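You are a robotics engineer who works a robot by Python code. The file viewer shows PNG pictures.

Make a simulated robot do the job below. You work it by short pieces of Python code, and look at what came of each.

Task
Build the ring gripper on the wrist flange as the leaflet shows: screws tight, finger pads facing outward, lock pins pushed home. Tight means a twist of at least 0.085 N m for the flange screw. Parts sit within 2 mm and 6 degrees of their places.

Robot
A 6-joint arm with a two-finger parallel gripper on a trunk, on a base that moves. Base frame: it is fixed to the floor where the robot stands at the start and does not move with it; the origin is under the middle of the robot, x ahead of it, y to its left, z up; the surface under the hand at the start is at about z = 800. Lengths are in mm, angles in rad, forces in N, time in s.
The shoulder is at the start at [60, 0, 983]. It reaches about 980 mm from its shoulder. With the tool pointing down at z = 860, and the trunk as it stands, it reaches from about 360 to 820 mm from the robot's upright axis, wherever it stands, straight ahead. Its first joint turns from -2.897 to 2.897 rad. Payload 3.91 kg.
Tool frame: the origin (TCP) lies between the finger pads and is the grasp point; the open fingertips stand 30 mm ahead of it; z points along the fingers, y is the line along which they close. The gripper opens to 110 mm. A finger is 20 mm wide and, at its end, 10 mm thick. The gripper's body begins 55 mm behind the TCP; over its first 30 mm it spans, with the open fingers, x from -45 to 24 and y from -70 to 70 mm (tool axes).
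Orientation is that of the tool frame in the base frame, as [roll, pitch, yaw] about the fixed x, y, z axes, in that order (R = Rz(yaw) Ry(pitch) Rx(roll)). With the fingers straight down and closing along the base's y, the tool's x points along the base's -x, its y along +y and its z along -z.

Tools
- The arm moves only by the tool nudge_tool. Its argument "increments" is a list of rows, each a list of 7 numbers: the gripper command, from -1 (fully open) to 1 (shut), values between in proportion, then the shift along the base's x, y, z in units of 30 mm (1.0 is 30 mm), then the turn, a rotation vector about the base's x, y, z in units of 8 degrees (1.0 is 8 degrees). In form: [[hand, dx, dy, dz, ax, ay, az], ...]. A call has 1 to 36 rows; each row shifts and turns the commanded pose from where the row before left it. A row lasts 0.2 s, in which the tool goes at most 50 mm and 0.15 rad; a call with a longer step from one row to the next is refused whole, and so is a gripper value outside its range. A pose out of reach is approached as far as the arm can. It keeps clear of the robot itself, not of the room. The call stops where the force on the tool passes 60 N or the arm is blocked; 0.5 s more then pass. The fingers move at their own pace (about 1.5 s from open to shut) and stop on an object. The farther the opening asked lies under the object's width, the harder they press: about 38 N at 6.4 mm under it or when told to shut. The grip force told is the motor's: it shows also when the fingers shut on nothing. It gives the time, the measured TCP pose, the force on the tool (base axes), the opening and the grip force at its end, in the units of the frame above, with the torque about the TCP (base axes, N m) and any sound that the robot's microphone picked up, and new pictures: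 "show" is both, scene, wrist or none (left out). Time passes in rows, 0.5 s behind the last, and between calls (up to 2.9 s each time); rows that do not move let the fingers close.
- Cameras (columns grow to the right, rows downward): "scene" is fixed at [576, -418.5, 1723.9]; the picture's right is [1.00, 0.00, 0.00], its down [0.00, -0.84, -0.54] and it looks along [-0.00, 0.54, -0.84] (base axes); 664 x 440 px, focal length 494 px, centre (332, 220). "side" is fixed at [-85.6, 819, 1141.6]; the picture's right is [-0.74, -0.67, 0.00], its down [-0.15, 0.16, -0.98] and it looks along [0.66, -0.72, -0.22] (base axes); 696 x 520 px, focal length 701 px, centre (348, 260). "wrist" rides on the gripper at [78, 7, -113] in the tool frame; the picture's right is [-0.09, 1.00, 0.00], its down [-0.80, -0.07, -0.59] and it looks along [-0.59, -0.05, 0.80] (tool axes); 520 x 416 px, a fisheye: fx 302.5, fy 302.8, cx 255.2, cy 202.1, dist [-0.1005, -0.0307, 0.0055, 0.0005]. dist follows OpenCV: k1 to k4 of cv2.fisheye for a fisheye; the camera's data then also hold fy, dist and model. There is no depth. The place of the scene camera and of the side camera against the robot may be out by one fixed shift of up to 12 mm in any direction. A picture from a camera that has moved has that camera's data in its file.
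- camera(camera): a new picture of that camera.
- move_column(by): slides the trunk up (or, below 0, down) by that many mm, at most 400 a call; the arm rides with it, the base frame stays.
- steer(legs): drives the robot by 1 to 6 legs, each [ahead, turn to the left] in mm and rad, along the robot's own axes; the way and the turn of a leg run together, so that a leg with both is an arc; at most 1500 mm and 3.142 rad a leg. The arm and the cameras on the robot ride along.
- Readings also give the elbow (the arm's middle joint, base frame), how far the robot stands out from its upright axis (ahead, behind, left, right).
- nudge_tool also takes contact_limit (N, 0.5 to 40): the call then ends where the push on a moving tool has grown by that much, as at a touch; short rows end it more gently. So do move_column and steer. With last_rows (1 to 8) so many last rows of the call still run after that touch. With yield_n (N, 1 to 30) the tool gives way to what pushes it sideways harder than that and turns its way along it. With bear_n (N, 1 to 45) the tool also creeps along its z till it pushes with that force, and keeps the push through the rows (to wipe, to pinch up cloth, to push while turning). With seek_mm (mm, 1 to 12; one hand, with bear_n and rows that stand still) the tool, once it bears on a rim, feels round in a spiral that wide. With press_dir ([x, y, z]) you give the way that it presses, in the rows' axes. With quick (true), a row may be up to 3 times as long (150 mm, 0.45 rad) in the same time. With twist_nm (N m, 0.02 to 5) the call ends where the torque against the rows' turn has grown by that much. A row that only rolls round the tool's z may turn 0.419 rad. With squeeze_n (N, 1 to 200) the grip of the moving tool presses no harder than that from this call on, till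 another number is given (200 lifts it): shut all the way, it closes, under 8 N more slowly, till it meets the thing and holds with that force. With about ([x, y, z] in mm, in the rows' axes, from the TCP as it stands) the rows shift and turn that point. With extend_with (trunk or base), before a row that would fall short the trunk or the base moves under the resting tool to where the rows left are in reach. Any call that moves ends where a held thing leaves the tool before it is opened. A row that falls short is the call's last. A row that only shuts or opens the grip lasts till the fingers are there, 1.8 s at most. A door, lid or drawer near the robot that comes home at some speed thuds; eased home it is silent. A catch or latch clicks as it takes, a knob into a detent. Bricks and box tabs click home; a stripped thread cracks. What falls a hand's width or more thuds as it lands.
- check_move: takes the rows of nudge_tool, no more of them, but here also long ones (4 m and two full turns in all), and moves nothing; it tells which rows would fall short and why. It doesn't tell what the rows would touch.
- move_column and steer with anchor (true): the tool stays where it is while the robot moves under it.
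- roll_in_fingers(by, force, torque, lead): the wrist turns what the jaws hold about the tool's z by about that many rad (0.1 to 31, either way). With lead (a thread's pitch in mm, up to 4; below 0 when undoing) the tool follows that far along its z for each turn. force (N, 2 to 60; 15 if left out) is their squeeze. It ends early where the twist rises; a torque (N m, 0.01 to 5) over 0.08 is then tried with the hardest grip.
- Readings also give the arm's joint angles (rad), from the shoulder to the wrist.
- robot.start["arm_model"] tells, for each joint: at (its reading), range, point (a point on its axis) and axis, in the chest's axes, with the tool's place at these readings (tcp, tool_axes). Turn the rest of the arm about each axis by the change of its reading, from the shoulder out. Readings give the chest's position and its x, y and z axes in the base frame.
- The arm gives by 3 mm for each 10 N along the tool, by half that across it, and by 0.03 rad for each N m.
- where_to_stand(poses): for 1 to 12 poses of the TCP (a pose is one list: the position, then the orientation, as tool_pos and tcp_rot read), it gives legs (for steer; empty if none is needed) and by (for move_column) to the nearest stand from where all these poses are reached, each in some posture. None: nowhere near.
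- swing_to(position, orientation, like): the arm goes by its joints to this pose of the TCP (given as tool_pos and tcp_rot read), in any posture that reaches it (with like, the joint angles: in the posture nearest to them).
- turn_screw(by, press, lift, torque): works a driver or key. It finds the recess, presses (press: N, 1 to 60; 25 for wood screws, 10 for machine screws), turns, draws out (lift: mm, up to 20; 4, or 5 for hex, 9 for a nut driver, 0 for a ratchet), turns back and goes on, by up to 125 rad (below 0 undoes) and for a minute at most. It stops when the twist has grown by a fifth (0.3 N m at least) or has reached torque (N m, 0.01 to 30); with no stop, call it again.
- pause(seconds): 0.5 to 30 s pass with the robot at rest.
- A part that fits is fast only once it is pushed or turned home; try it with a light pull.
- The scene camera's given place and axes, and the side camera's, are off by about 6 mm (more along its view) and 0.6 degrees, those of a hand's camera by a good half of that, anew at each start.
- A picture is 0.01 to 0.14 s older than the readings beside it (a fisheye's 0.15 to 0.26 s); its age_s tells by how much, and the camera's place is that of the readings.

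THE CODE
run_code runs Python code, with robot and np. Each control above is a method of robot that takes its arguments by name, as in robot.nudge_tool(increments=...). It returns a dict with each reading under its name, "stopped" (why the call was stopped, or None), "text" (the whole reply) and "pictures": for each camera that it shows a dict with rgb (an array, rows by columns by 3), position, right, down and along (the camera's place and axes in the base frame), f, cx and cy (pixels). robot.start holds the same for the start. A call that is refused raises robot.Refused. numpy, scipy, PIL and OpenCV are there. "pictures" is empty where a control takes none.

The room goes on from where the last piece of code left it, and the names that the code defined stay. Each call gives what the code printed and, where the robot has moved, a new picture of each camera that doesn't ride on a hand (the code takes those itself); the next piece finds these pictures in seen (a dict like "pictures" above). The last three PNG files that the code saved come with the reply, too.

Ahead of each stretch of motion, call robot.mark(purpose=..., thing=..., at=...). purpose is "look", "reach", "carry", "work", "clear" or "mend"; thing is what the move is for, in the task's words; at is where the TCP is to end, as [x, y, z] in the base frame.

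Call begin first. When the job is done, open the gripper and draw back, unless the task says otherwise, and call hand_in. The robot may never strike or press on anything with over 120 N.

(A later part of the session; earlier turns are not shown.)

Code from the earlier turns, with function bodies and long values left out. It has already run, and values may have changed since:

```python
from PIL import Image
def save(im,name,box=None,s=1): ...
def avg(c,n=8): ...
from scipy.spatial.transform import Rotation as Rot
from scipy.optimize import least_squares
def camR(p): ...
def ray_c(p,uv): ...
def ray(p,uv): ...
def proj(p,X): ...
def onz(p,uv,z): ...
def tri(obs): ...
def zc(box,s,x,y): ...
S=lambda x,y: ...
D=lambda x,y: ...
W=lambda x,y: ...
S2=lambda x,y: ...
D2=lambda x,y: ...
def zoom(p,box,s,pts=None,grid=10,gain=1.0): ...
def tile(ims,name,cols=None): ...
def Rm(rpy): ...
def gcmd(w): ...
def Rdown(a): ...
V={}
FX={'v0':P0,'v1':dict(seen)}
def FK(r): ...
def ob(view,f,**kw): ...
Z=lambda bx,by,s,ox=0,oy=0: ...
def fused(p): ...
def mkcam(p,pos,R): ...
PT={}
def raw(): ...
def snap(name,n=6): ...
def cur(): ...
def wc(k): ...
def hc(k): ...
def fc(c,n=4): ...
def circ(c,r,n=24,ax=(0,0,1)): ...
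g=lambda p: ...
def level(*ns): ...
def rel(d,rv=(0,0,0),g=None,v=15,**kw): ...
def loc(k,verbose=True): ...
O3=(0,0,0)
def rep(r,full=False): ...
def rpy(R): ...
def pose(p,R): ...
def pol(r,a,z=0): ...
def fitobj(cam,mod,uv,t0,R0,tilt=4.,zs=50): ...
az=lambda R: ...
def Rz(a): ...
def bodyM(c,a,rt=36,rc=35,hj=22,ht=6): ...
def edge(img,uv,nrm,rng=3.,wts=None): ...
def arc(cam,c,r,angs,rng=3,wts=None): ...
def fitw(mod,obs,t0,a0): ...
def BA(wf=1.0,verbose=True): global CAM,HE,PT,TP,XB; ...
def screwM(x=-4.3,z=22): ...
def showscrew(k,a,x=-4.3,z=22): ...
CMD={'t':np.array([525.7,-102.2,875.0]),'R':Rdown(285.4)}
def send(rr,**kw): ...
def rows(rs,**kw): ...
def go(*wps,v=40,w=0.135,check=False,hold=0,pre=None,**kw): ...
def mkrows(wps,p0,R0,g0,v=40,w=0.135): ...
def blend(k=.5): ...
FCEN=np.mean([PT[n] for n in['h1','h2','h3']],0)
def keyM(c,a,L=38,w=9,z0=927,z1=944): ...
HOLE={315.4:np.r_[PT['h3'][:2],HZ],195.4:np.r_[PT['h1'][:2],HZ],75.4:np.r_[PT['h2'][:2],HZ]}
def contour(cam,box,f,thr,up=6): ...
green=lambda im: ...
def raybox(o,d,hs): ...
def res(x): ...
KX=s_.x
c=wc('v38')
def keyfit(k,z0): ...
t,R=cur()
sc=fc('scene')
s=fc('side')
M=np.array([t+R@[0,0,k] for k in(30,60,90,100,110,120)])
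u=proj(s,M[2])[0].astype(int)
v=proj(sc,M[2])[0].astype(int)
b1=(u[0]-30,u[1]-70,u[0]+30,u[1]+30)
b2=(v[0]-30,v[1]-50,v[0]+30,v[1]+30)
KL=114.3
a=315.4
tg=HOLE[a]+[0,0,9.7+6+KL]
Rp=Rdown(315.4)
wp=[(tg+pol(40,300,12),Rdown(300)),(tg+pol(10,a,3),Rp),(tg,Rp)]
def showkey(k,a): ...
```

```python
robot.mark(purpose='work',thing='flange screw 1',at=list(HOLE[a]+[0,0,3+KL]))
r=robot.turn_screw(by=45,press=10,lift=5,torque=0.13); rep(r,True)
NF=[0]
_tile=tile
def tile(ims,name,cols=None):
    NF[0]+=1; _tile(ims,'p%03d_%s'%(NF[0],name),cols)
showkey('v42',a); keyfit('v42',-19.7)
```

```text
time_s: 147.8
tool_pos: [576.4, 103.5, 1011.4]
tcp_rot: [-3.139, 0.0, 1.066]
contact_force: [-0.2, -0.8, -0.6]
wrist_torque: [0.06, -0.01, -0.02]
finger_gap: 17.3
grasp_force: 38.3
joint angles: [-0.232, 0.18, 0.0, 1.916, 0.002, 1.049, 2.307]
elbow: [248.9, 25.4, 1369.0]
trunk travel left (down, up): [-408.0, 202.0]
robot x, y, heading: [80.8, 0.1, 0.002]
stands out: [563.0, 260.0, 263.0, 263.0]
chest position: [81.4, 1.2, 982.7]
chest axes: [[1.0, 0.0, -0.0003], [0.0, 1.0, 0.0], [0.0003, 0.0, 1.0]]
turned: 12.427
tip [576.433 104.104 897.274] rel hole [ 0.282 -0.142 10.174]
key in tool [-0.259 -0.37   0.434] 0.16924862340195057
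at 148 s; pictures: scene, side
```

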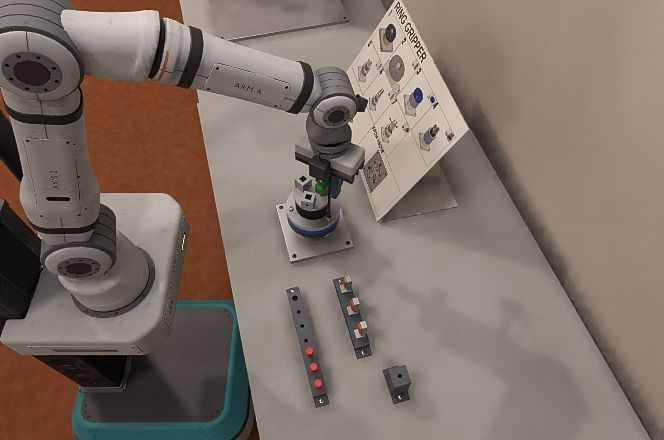

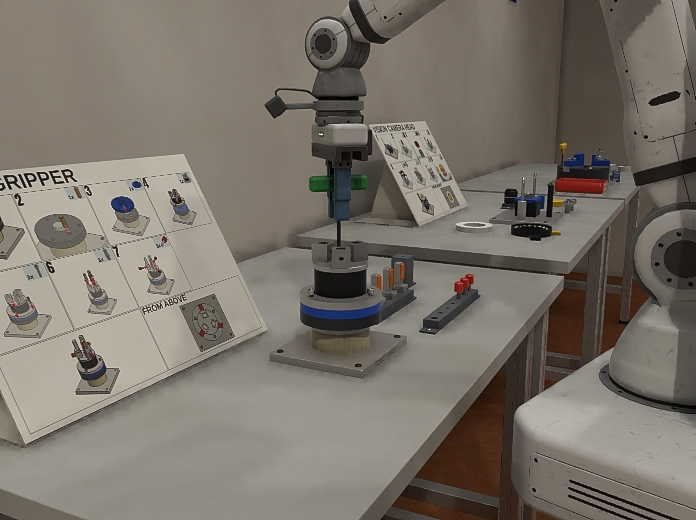

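```python
def tile(ims,name,cols=None):
    NF[0]+=1; w=sum(i.width for i in ims) if not cols else None
    if cols: _tile(ims,name,cols); I=Image.open(name)
    else:
        I=Image.new('RGB',(w,max(i.height for i in ims))); x=0
        for i in ims: I.paste(i,(x,0)); x+=i.width
    if I.width>1950: print('too wide',I.width); I=I.crop((0,0,1950,I.height))
    I.save(name)
showkey('v42',a)
```

```text
tip [576.433 104.104 897.274] rel hole [ 0.282 -0.142 10.174]
at 148 s; pictures: b.png
```

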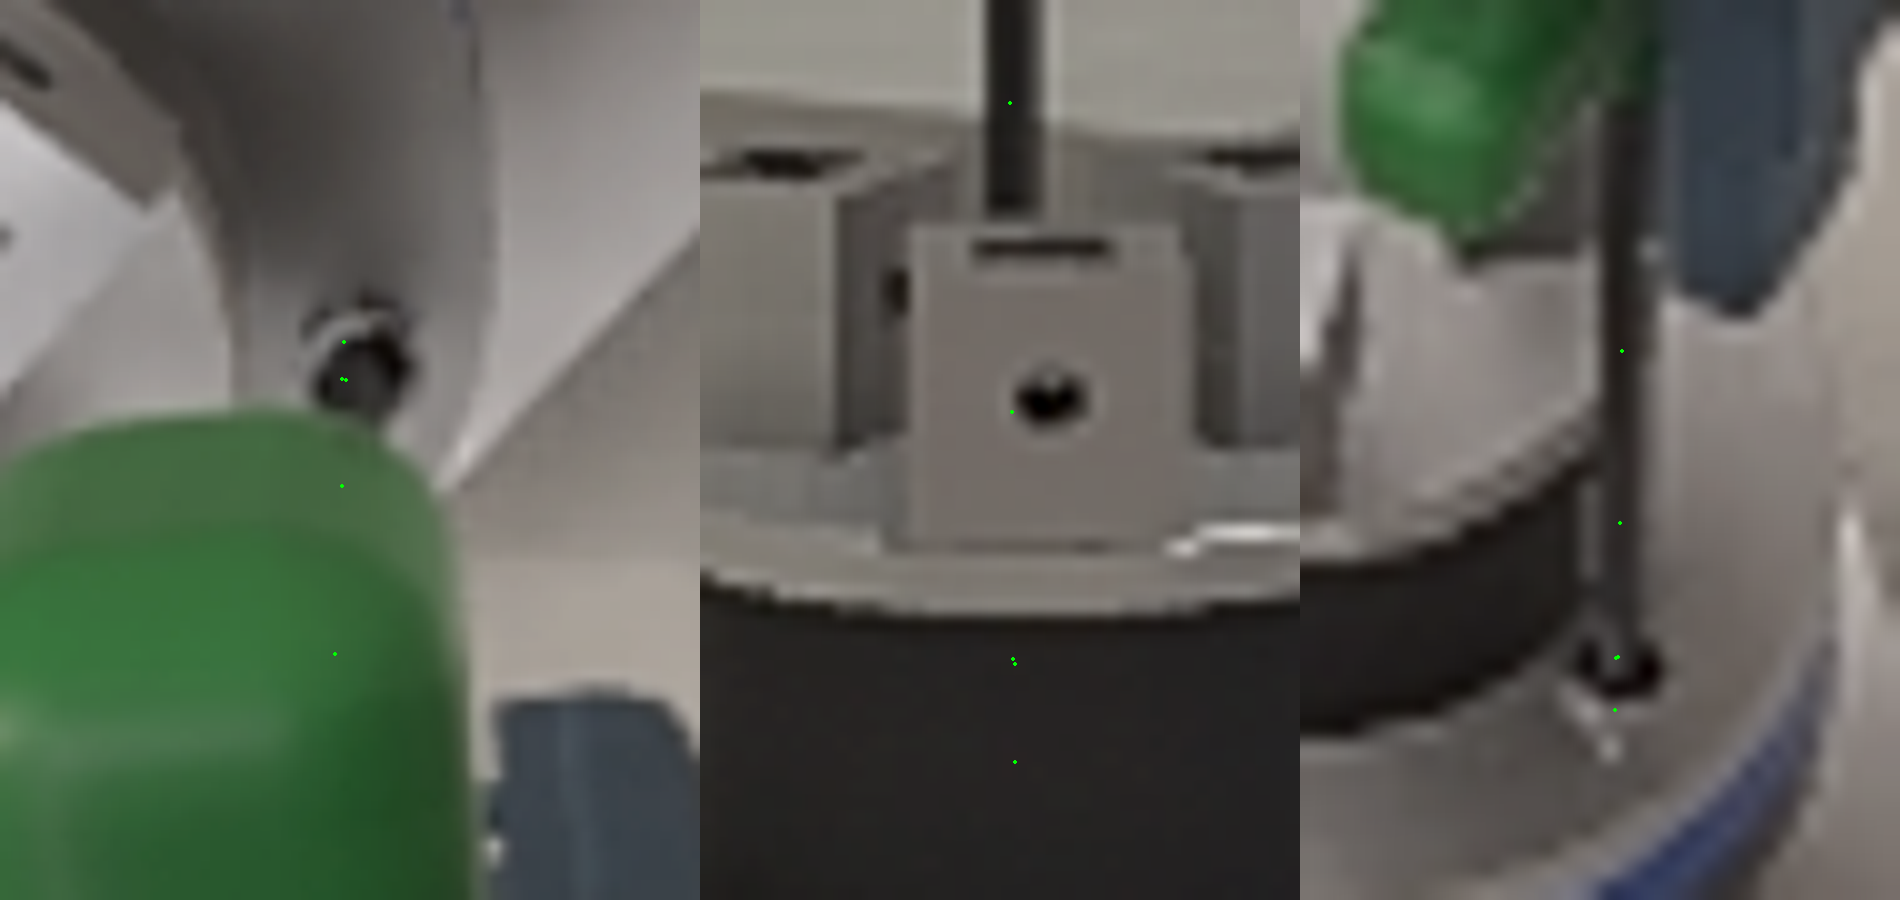

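```python
def resync():
    t,R=cur(); CMD['t']=t.copy(); CMD['R']=R.copy()
def windback(a,to,ztip):
    resync(); a0=az(CMD['R']); R1=Rdown(a0); d=HOLE[a]+[0,0,ztip+KL]-CMD['t']
    rv=np.degrees(Rot.from_matrix(R1@CMD['R'].T).as_rotvec()); print(d,rv)
    n=int(np.ceil((to-a0)/22.)); 
    rows([(1,d,rv)]+[(1,O3,(0,0,(to-a0)/n))]*n)
windback(a,345,12.5)
r=robot.turn_screw(by=45,press=10,lift=5,torque=0.13); rep(r,True)
showkey('v43',a)
```

```text
[-0.71   0.304  2.327] [-0.081 -0.214  0.   ]
t 151.1 pos [575.6, 104.6, 1015.2] az -15.07 z [-0.001 -0.    -1.   ] F [0.5, -0.7, -0.3] T [-0.02, -0.02, 0.0] gap 17.3 38.3 stop None {"joints allow a turn about the tool's z of": [5.585, -0.349]}
   fused [ 576.81  104.52 1014.53] - cmd [0.66 0.28 0.63] [ 1.1  2.  -1.8]
time_s: 204.4
tool_pos: [576.1, 104.1, 1003.6]
tcp_rot: [-3.139, 0.003, 2.73]
contact_force: [0.4, -0.8, 1.1]
wrist_torque: [-0.02, -0.03, 0.02]
finger_gap: 17.3
grasp_force: 39.1
joint angles: [-0.236, 0.188, 0.0, 1.929, -0.002, 1.025, 0.648]
elbow: [250.9, 23.5, 1368.8]
trunk travel left (down, up): [-408.0, 202.0]
robot x, y, heading: [80.8, 0.1, 0.002]
stands out: [547.0, 260.0, 263.0, 263.0]
chest position: [81.1, 1.2, 982.6]
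chest axes: [[1.0, 0.0, 0.0], [0.0, 1.0, 0.0], [0.0, 0.0, 1.0]]
turned: 12.584
stopped: the twist has grown
tip [576.402 104.079 889.263] rel hole [ 0.251 -0.167  2.163]
at 204 s; pictures: scene, side, b.png
```

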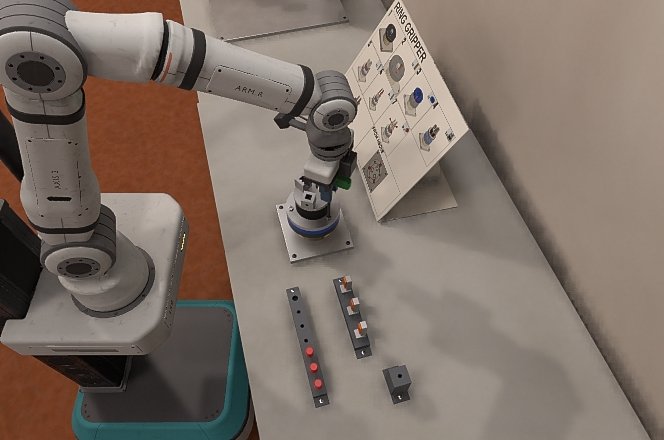

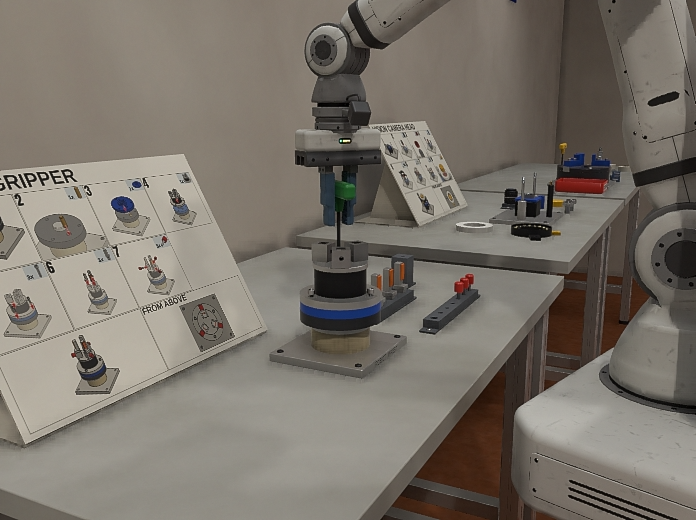

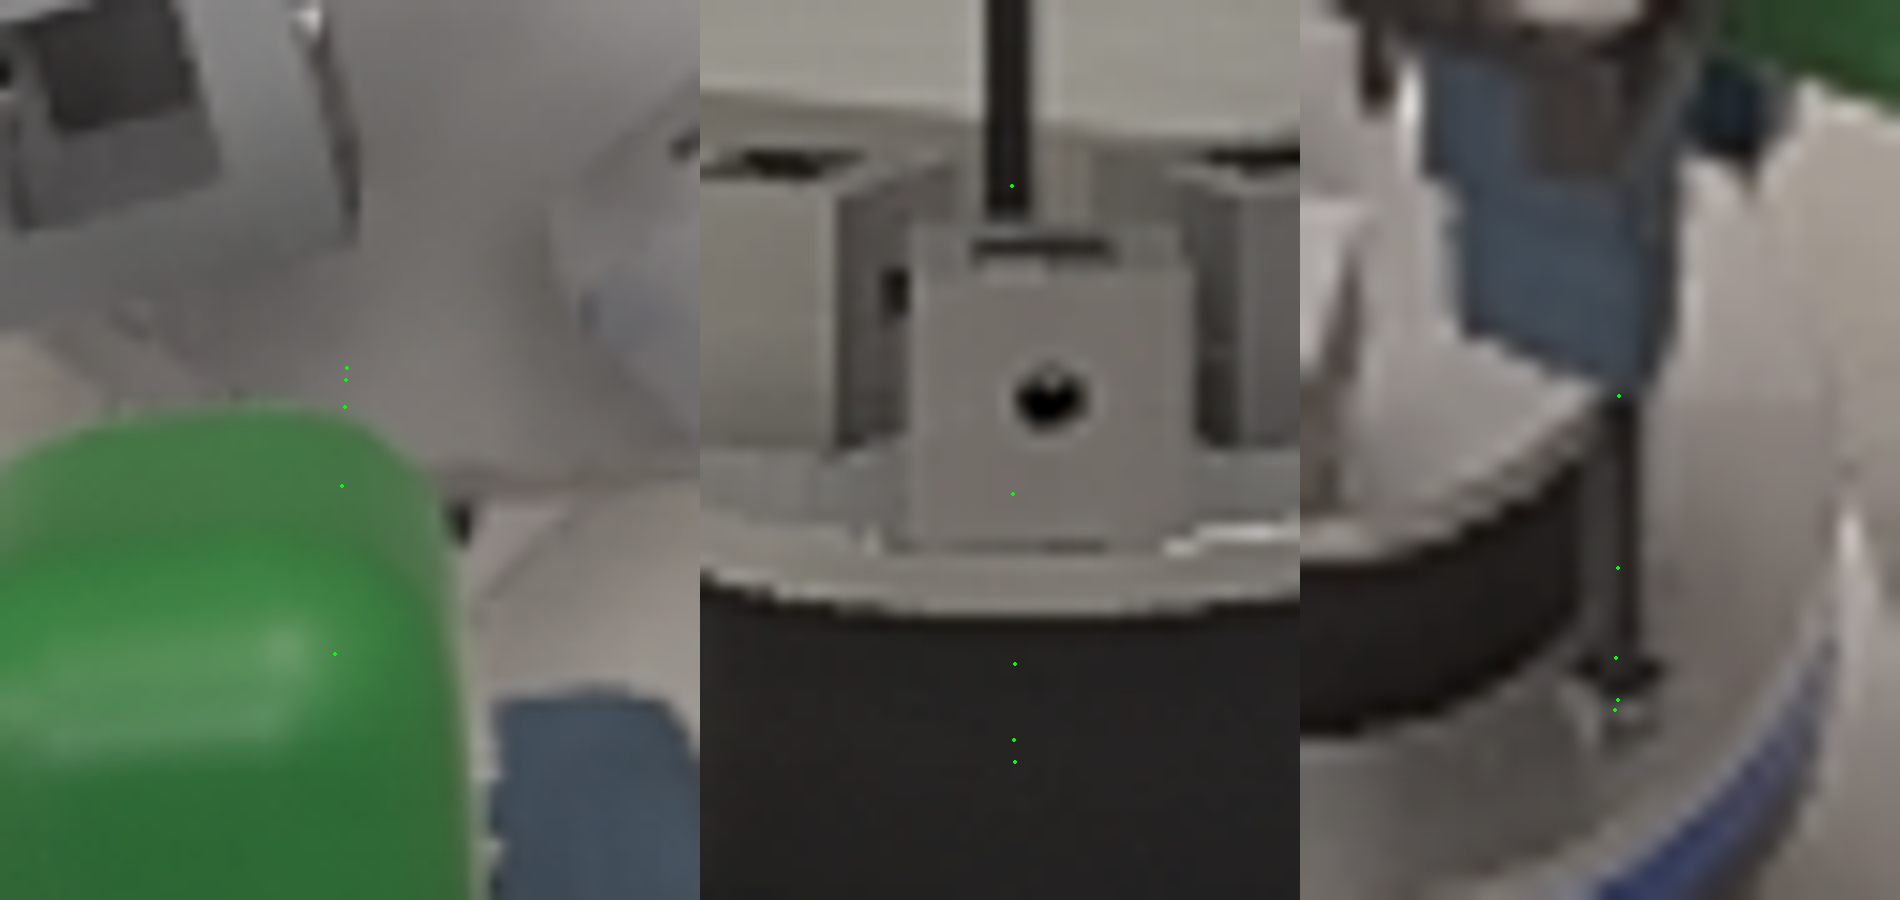

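```python
resync(); a0=az(CMD['R'])
r=rows([(1,(0,0,-1),(0,0,-1.5))]+[(1,O3,(0,0,-1.5))]*17,twist_nm=0.11)
print('turned deg',a0-az(cur()[1]))
```

```text
t 205.9 pos [576.0, 104.1, 1003.6] az 150.11 z [ 0.001 -0.002 -1.   ] F [0.5, -0.4, 0.6] T [-0.02, -0.05, 0.04] gap 17.3 38.6 stop stopped in row 6: the torque grew by the amount asked; the commanded pose is now the measured one {"joints allow a turn about the tool's z of": [2.269, -3.665]}
   fused [ 576.25  104.32 1003.92] - cmd [-0.05 -0.05  1.36] [ 0.2  0.1 46. ]
turned deg 6.364140602642578
at 206 s; pictures: scene, side
```

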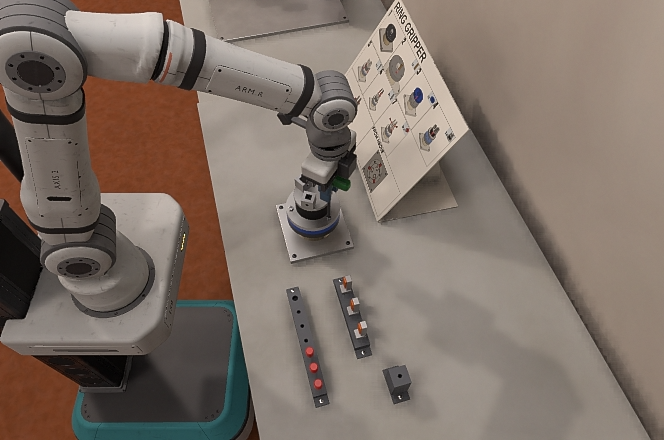

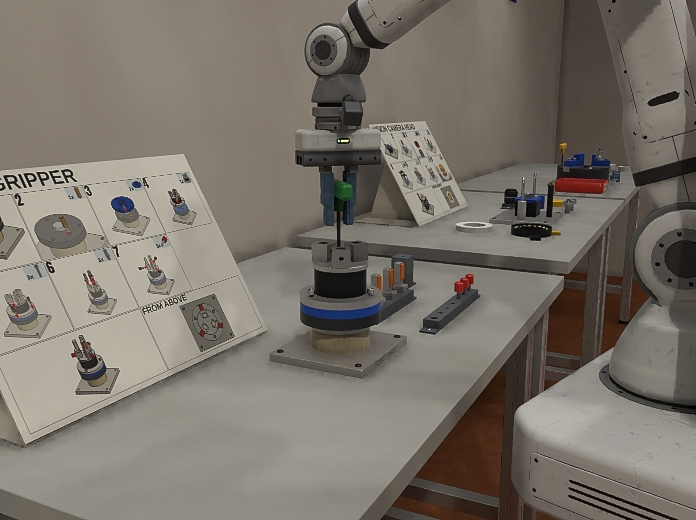

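```python
def tonext(a0,a1,azto=345):
    resync(); t=CMD['t'].copy(); z0=az(CMD['R'])
    tg=HOLE[a1]+[0,0,9.7+6+KL]; C=np.r_[FCEN[:2],tg[2]+4]; f=lambda u:Rdown(z0+2+(azto-z0-2)*u); A=lambda u:a0+(a1-a0)*u
    wp=[(t+[0,0,.5],Rz(2)@CMD['R']),(t+[0,0,14],None),(C+pol(58,A(.15)),f(.15)),(C+pol(60,A(.4)),f(.4)),(C+pol(60,A(.65)),f(.65)),(C+pol(56,A(.9)),f(.9)),(tg,f(1))]
    rr=[[1,0,0,0.5/30,0,0,2/8],[1,0,0,4/30,0,0,0],[1,0,0,9.5/30,0,0,0]]
    rr+=mkrows(wp[2:],t+[0,0,14],Rz(2)@CMD['R'],1,40,.148)+[[1,0,0,0,0,0,0]]*2
    print(len(rr),robot.check_move(increments=rr[:36])['text'])
    for i in range(0,len(rr),36):
        r=send(rr[i:i+36])
        if r['stopped']: break
robot.mark(purpose='carry',thing='hex key',at=list(HOLE[195.4]+[0,0,15.7+KL]))
tonext(315.4,195.4); a=195.4
showkey('v44',a); keyfit('v44',-19.7)
sc=FX['v44']['scene']; tile([zoom(sc,(275,165,355,250),10,proj(sc,[HOLE[315.4]+[0,0,6]]))],'a.png')
```

```text
31 every row is in reach
t 212.2 pos [499.7, 124.6, 1017.0] az -15.30 z [-0.001 -0.003 -1.   ] F [0.3, -0.5, -0.7] T [0.01, -0.01, 0.02] gap 17.3 37.9 stop None {'mean force': [0.33, 0.53, -0.4], "joints allow a turn about the tool's z of": [5.411, -0.349]}
   fused [ 500.21  125.22 1017.08] - cmd [ 0.96  1.05 -0.02] [-2.1  0.3 -4.9]
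tip [500.177 124.98  902.781] rel hole [ 0.922  0.808 15.681]
key in tool [-0.314 -0.401  0.771] 0.22730421968803682
at 212 s; pictures: scene, side, b.png, a.png
```

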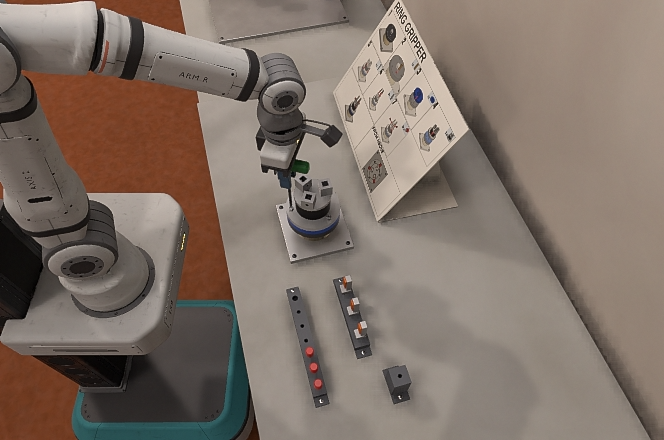

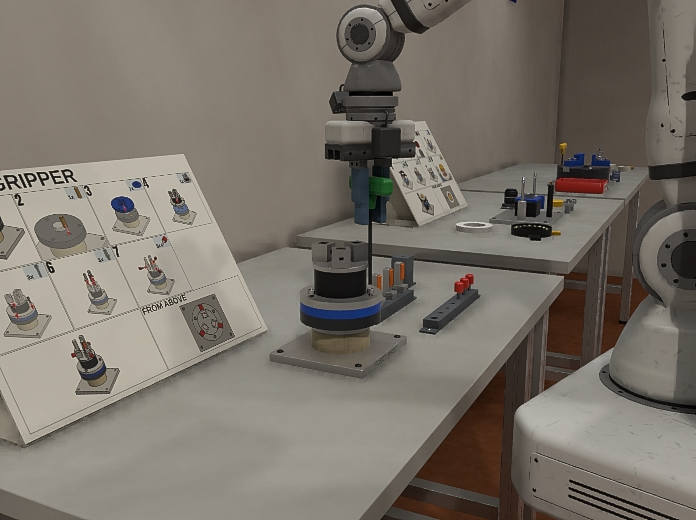

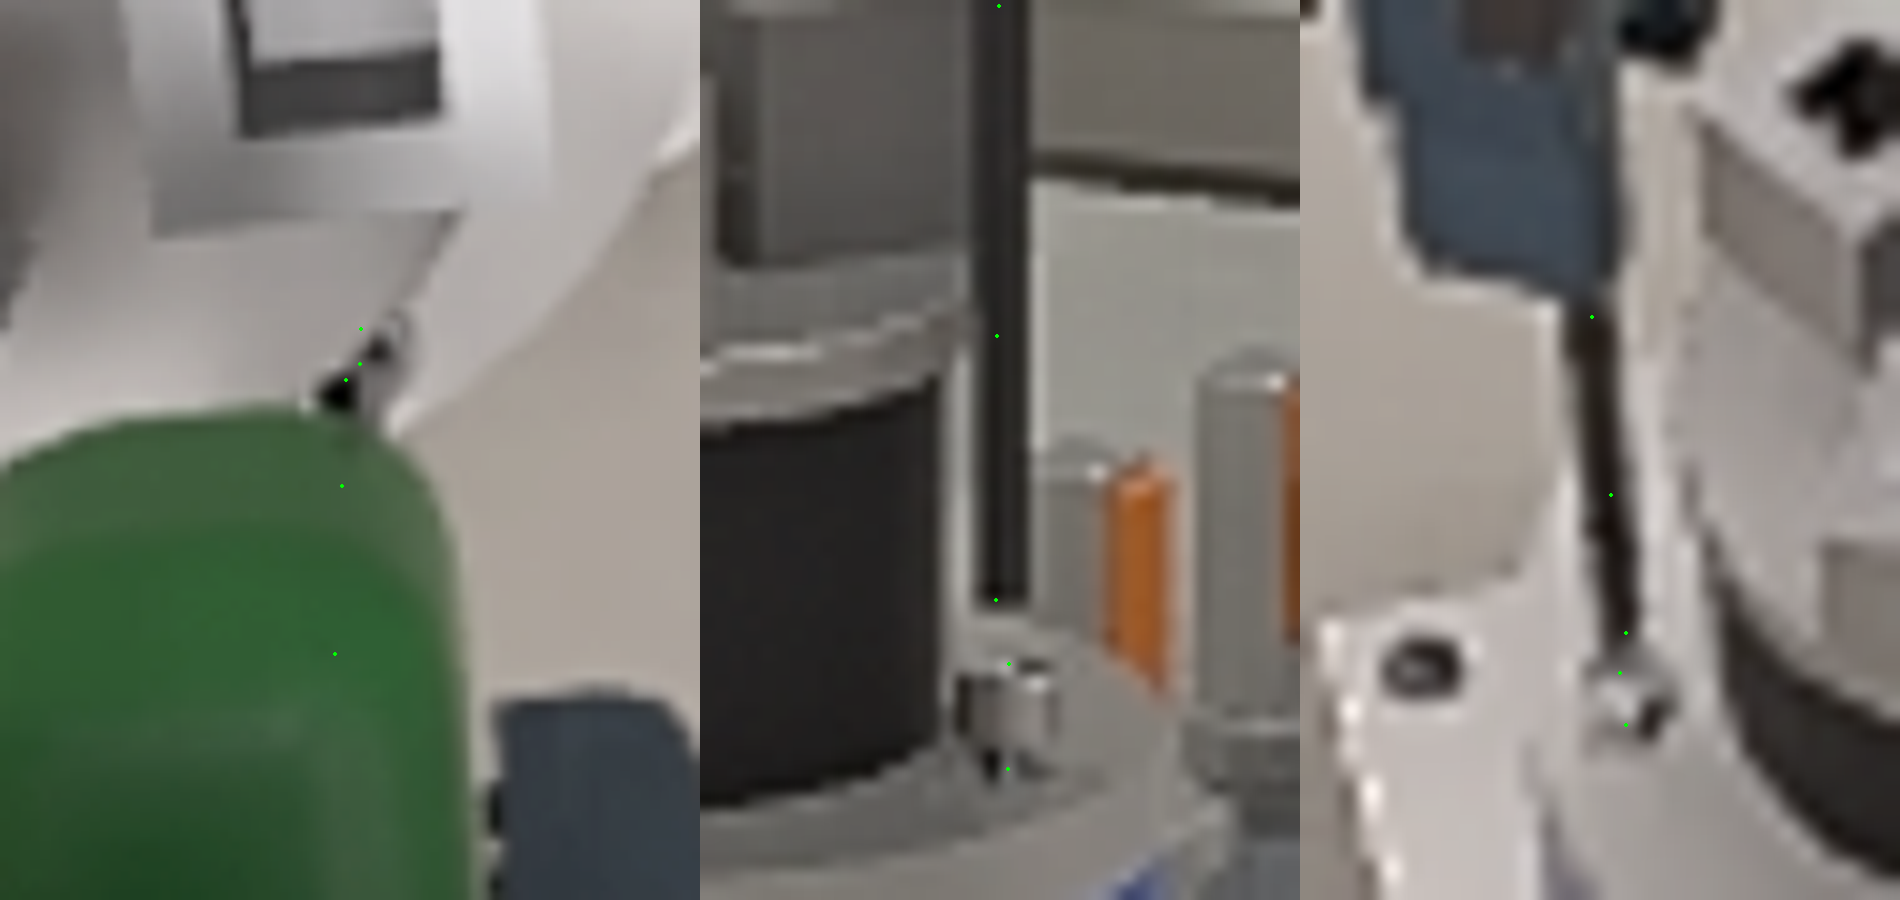

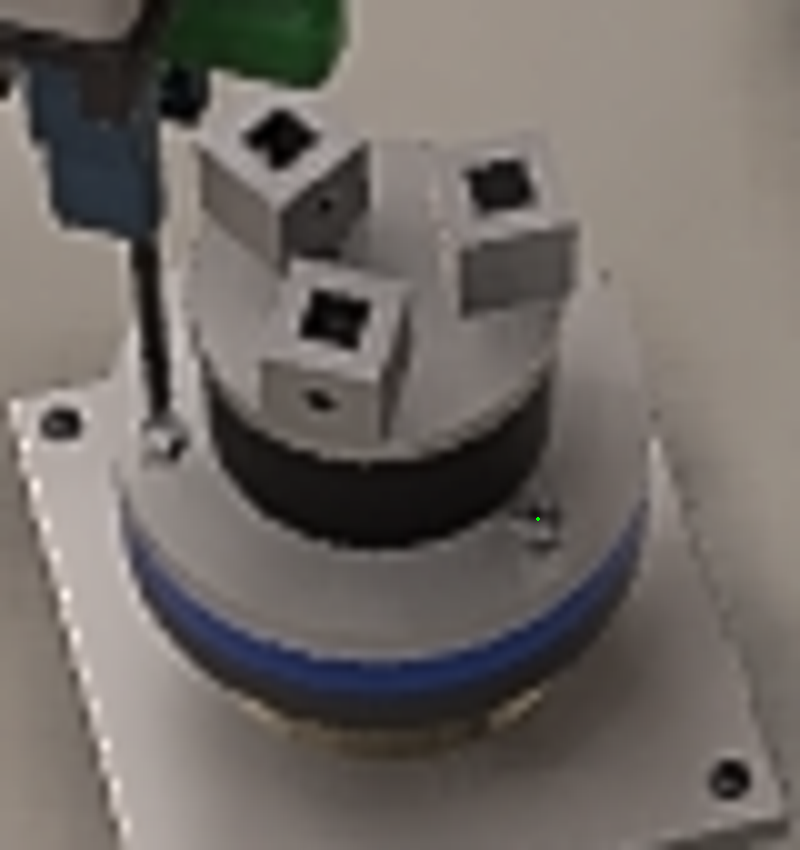

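```python
robot.mark(purpose='work',thing='flange screw 2',at=list(HOLE[a]+[0,0,3+KL]))
r=robot.turn_screw(by=45,press=10,lift=5,torque=0.13); rep(r)
showkey('v45',a)
```

```text
t 272.8 pos [499.3, 124.8, 1012.0] az 64.74 z [ 0.003 -0.    -1.   ] F [0.7, -0.2, -0.1] T [0.02, -0.04, -0.02] gap 17.3 38.2 stop None {'turned': 14.923}
tip [499.631 123.948 897.474] rel hole [ 0.376 -0.224 10.374]
at 273 s; pictures: scene, side, b.png
```

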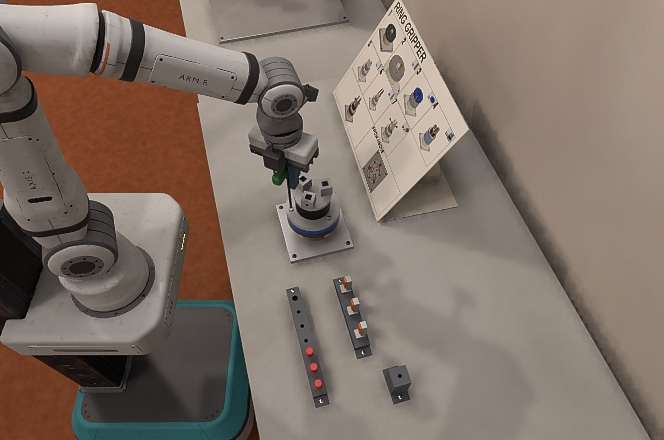

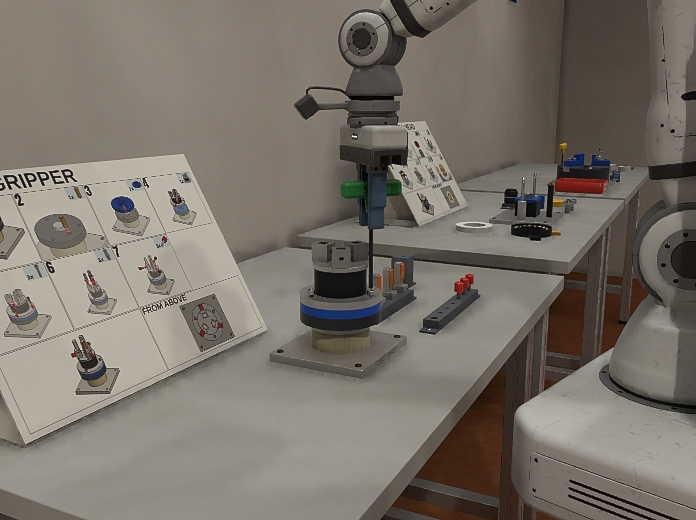

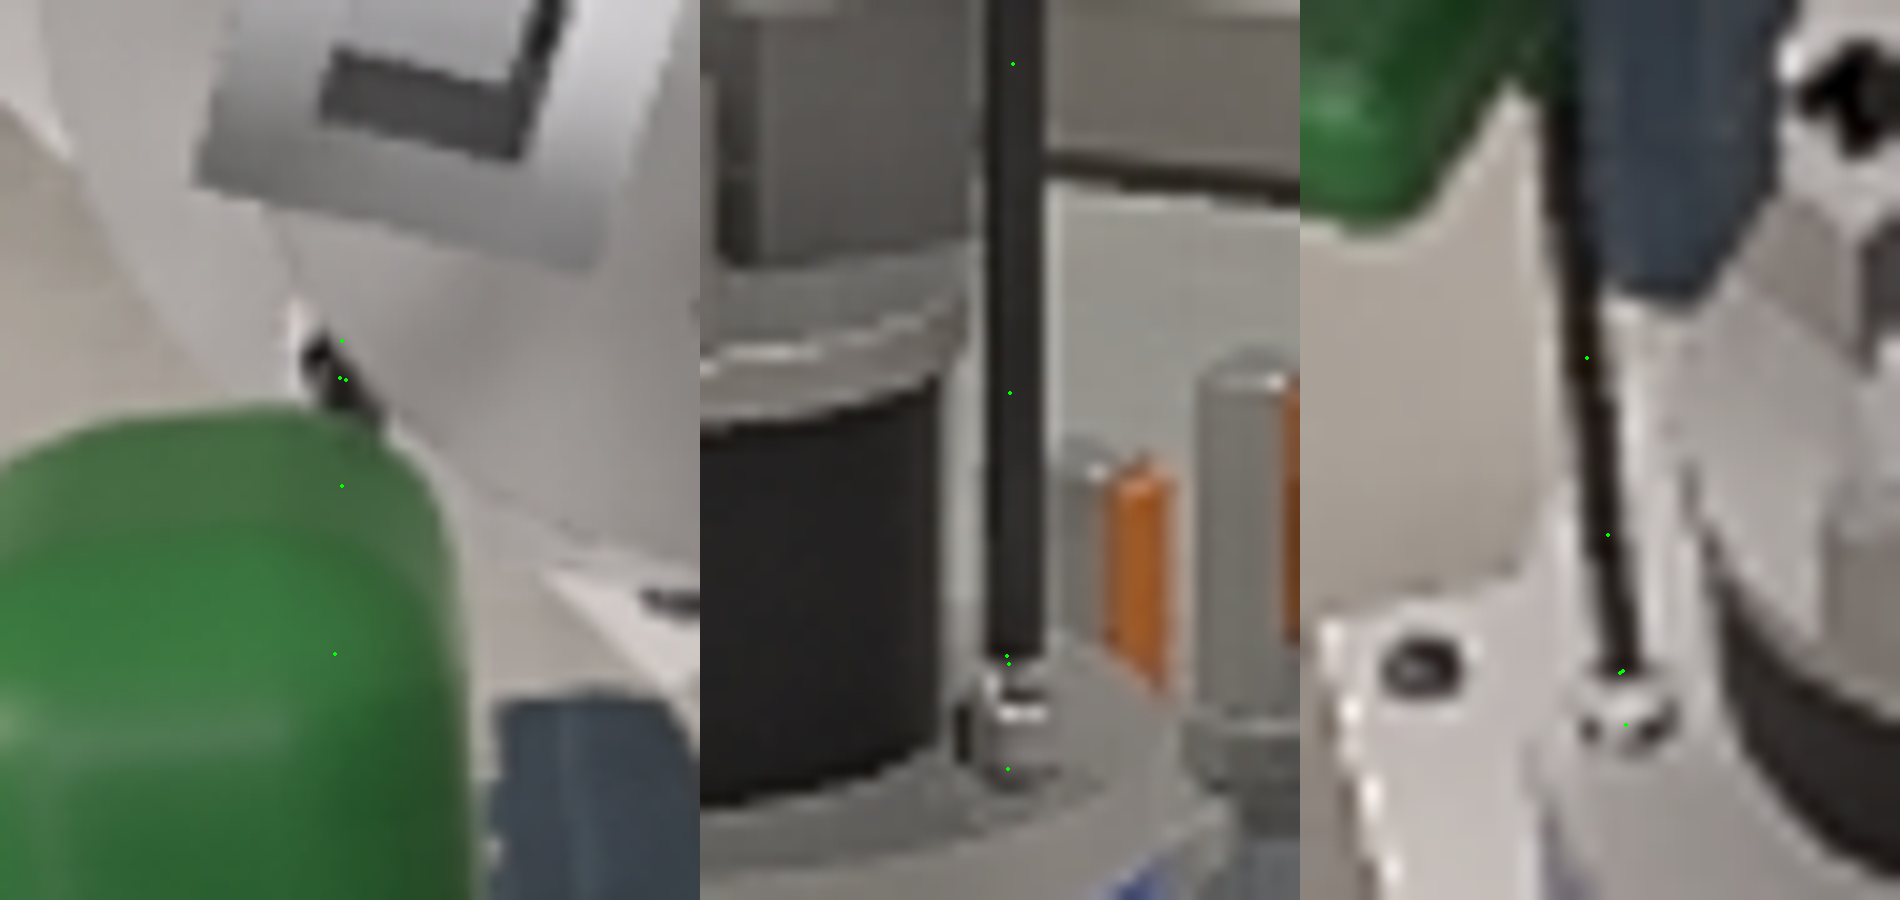

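```python
windback(a,345,12)
r=robot.turn_screw(by=45,press=10,lift=5,torque=0.13); rep(r)
showkey('v46',a)
```

```text
[0.029 0.082 1.627] [0.071 0.203 0.   ]
t 276.1 pos [499.8, 124.2, 1013.2] az -14.90 z [-0.006  0.003 -1.   ] F [0.5, -0.4, 0.1] T [-0.02, 0.0, 0.01] gap 17.3 38.1 stop None {"joints allow a turn about the tool's z of": [5.411, -0.349]}
   fused [ 500.09  124.27 1013.1 ] - cmd [ 0.84  0.09 -0.3 ] [3.1 6.9 2.6]
t 314.7 pos [497.9, 124.3, 1001.8] az 62.51 z [ 0.003 -0.011 -1.   ] F [-0.1, -0.8, 0.4] T [-0.02, 0.01, -0.01] gap 17.3 37.9 stop the twist has grown {'turned': 10.245}
tip [498.603 123.632 888.739] rel hole [-0.652 -0.539  1.639]
at 315 s; pictures: scene, side, b.png
```

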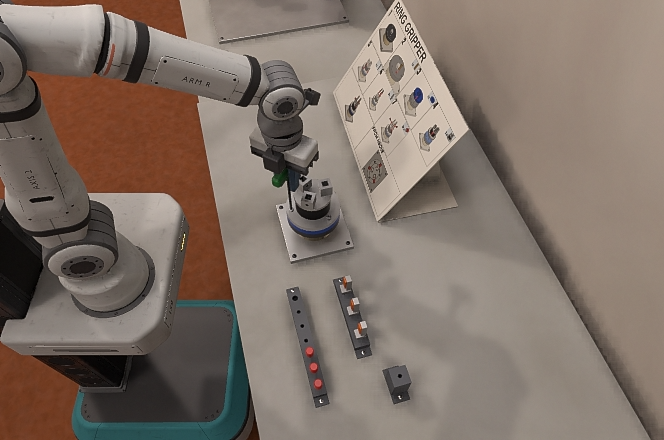

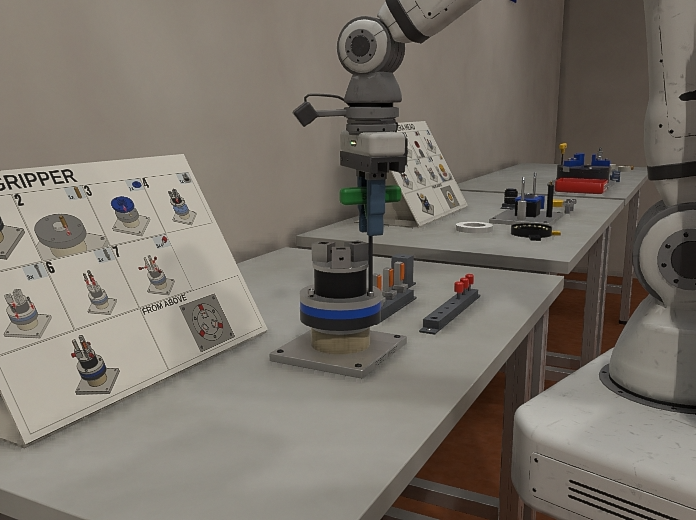

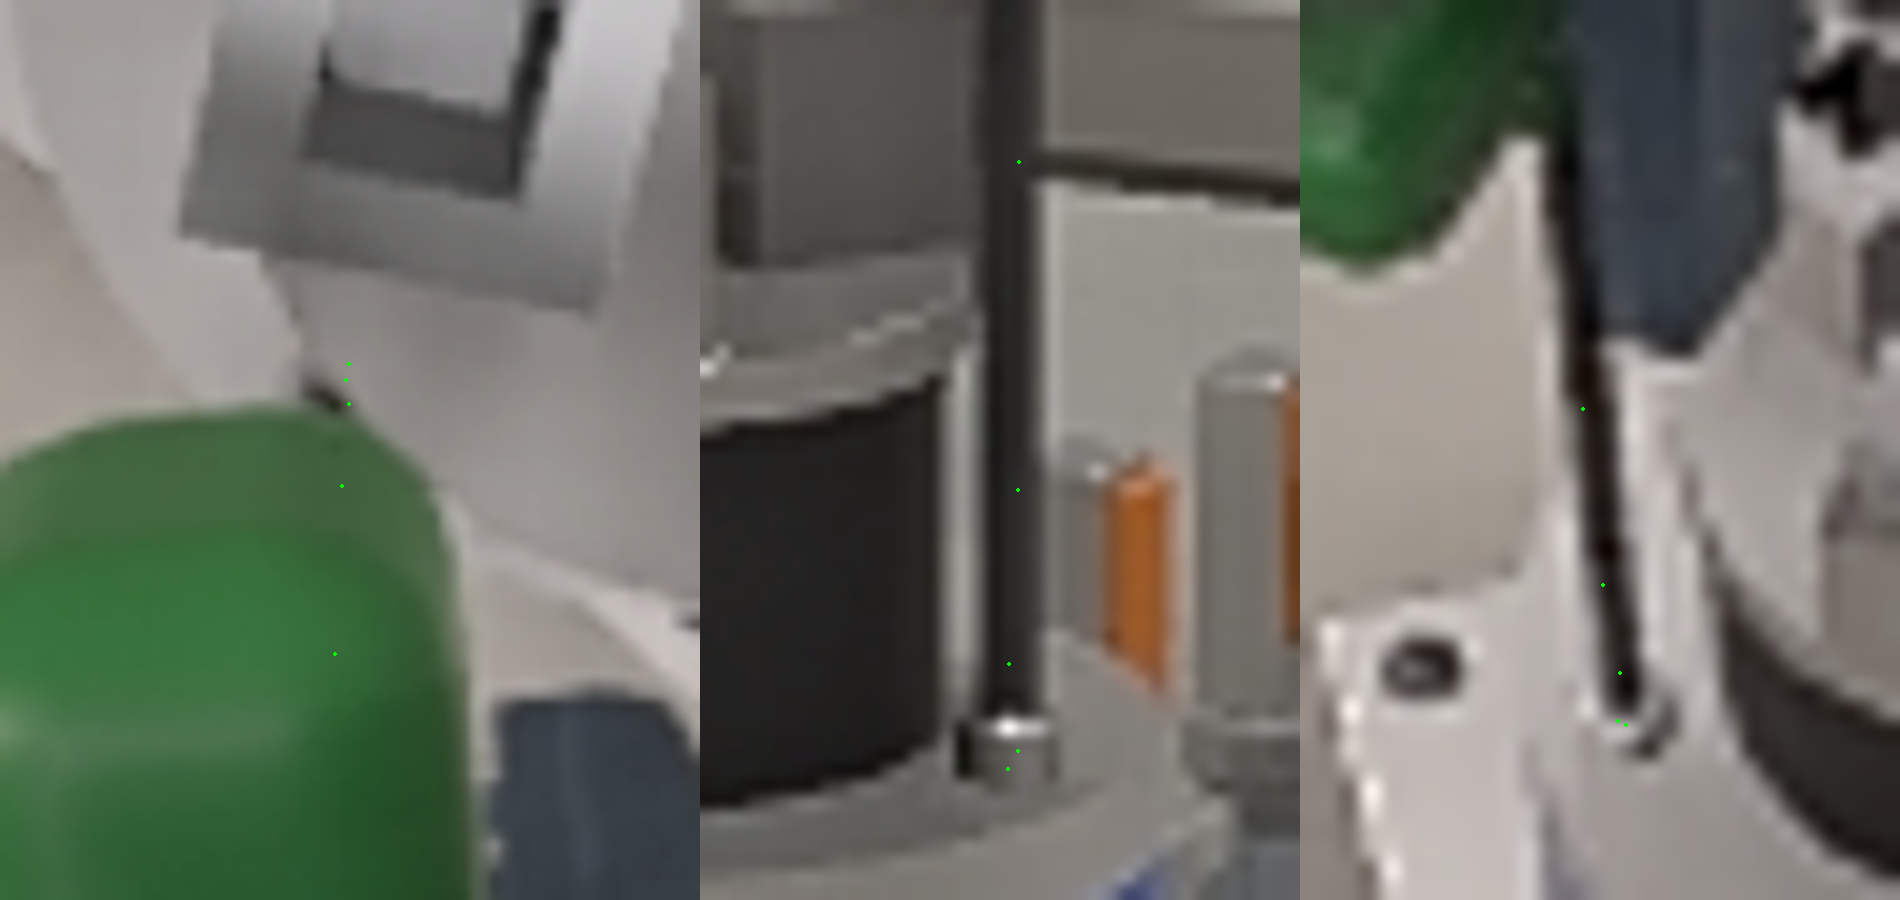

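```python
resync(); a0=az(CMD['R'])
r=rows([(1,(0,0,-1),(0,0,-1.5))]+[(1,O3,(0,0,-1.5))]*13,twist_nm=0.11)
print('turned deg',a0-az(cur()[1]))
assert r['stopped'] and 'torque' in r['stopped']
robot.mark(purpose='carry',thing='hex key',at=list(HOLE[75.4]+[0,0,15.7+KL]))
tonext(195.4,75.4,350); a=75.4
showkey('v47',a); keyfit('v47',-19.7)
```

```text
t 315.6 pos [498.0, 124.2, 1001.8] az 60.39 z [ 0.003 -0.008 -1.   ] F [-0.4, 0.2, 0.0] T [-0.01, 0.01, 0.0] gap 17.3 37.5 stop stopped in row 3: the torque grew by the amount asked; the commanded pose is now the measured one {"joints allow a turn about the tool's z of": [0.524, -5.411]}
   fused [ 498.7   124.89 1002.98] - cmd [0.36 0.16 0.95] [ 1.1  0.3 42.2]
turned deg 2.0804776997996726
42 every row is in reach
t 323.3 pos [550.0, 187.5, 1019.8] az -26.81 z [ 0.002 -0.003 -1.   ] F [-0.6, -0.5, -1.0] T [0.02, -0.03, -0.01] gap 17.3 37.8 stop None {"joints allow a turn about the tool's z of": [5.236, -0.698]}
   fused [ 550.21  188.25 1019.57] - cmd [0.44 0.58 0.09] [-2.1 -2.6  4.9]
t 324.6 pos [554.7, 181.2, 1018.1] az -9.97 z [ 0.001 -0.002 -1.   ] F [0.2, 0.1, -0.2] T [-0.02, 0.01, 0.03] gap 17.3 38.5 stop None {'mean force': [0.19, 0.11, -0.56], "joints allow a turn about the tool's z of": [5.585, -0.349]}
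   fused [ 555.29  180.6  1017.78] - cmd [ 0.13 -0.24  0.68] [-2.  -1.5  0.2]
tip [555.464 180.371 903.483] rel hole [ 0.302 -0.466 16.383]
key in tool [-0.28  -0.399  0.781] 0.19690292436947754
at 325 s; pictures: scene, side, b.png
```

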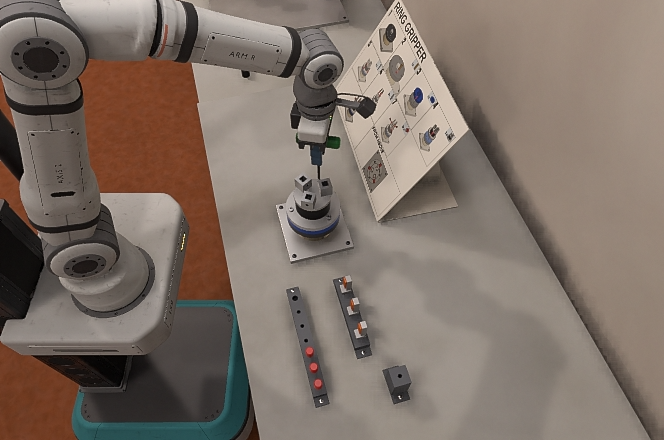

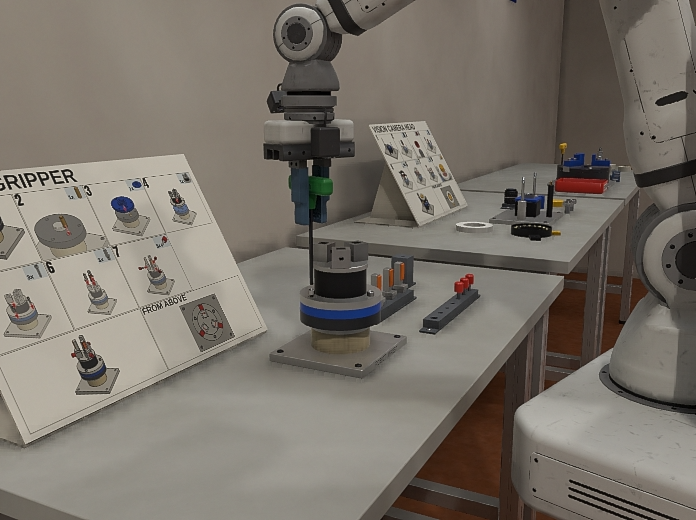

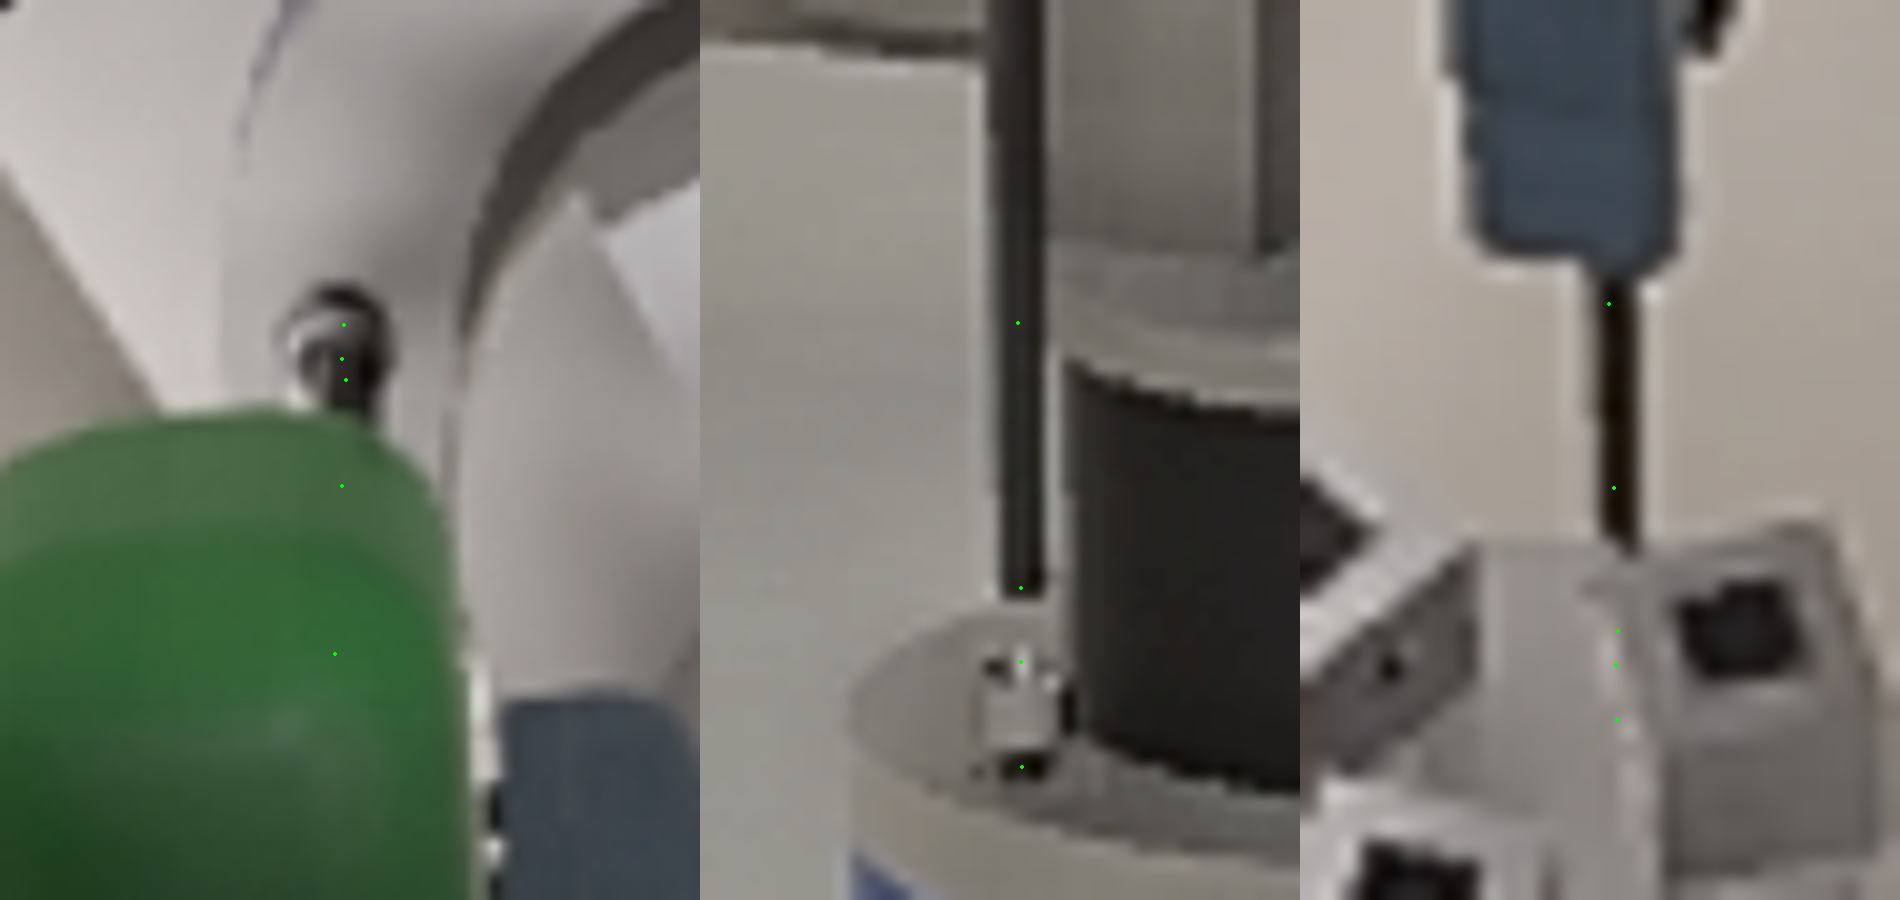

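```python
robot.mark(purpose='work',thing='flange screw 3',at=list(HOLE[a]+[0,0,3+KL]))
r=robot.turn_screw(by=45,press=10,lift=5,torque=0.13); rep(r)
showkey('v48',a)
t,R=cur(); tip=t+R@[0,0,KL]-HOLE[a]
if r['stopped'] is None and r['turned']>10 and 9<tip[2]<12 and np.hypot(*tip[:2])<1.5:
    windback(a,350,12)
    r=robot.turn_screw(by=45,press=10,lift=5,torque=0.13); rep(r)
    showkey('v49',a)
```

```text
t 387.4 pos [559.4, 180.5, 1011.2] az -73.17 z [ 0.011  0.015 -1.   ] F [1.0, 0.0, 0.8] T [0.01, -0.02, 0.01] gap 17.3 37.7 stop the bit has found no recess {'mean force': [-0.05, -0.09, 3.12], 'turned': 0.0}
tip [561.114 181.752 896.709] rel hole [5.952 0.914 9.609]
at 387 s; pictures: scene, side, b.png
```

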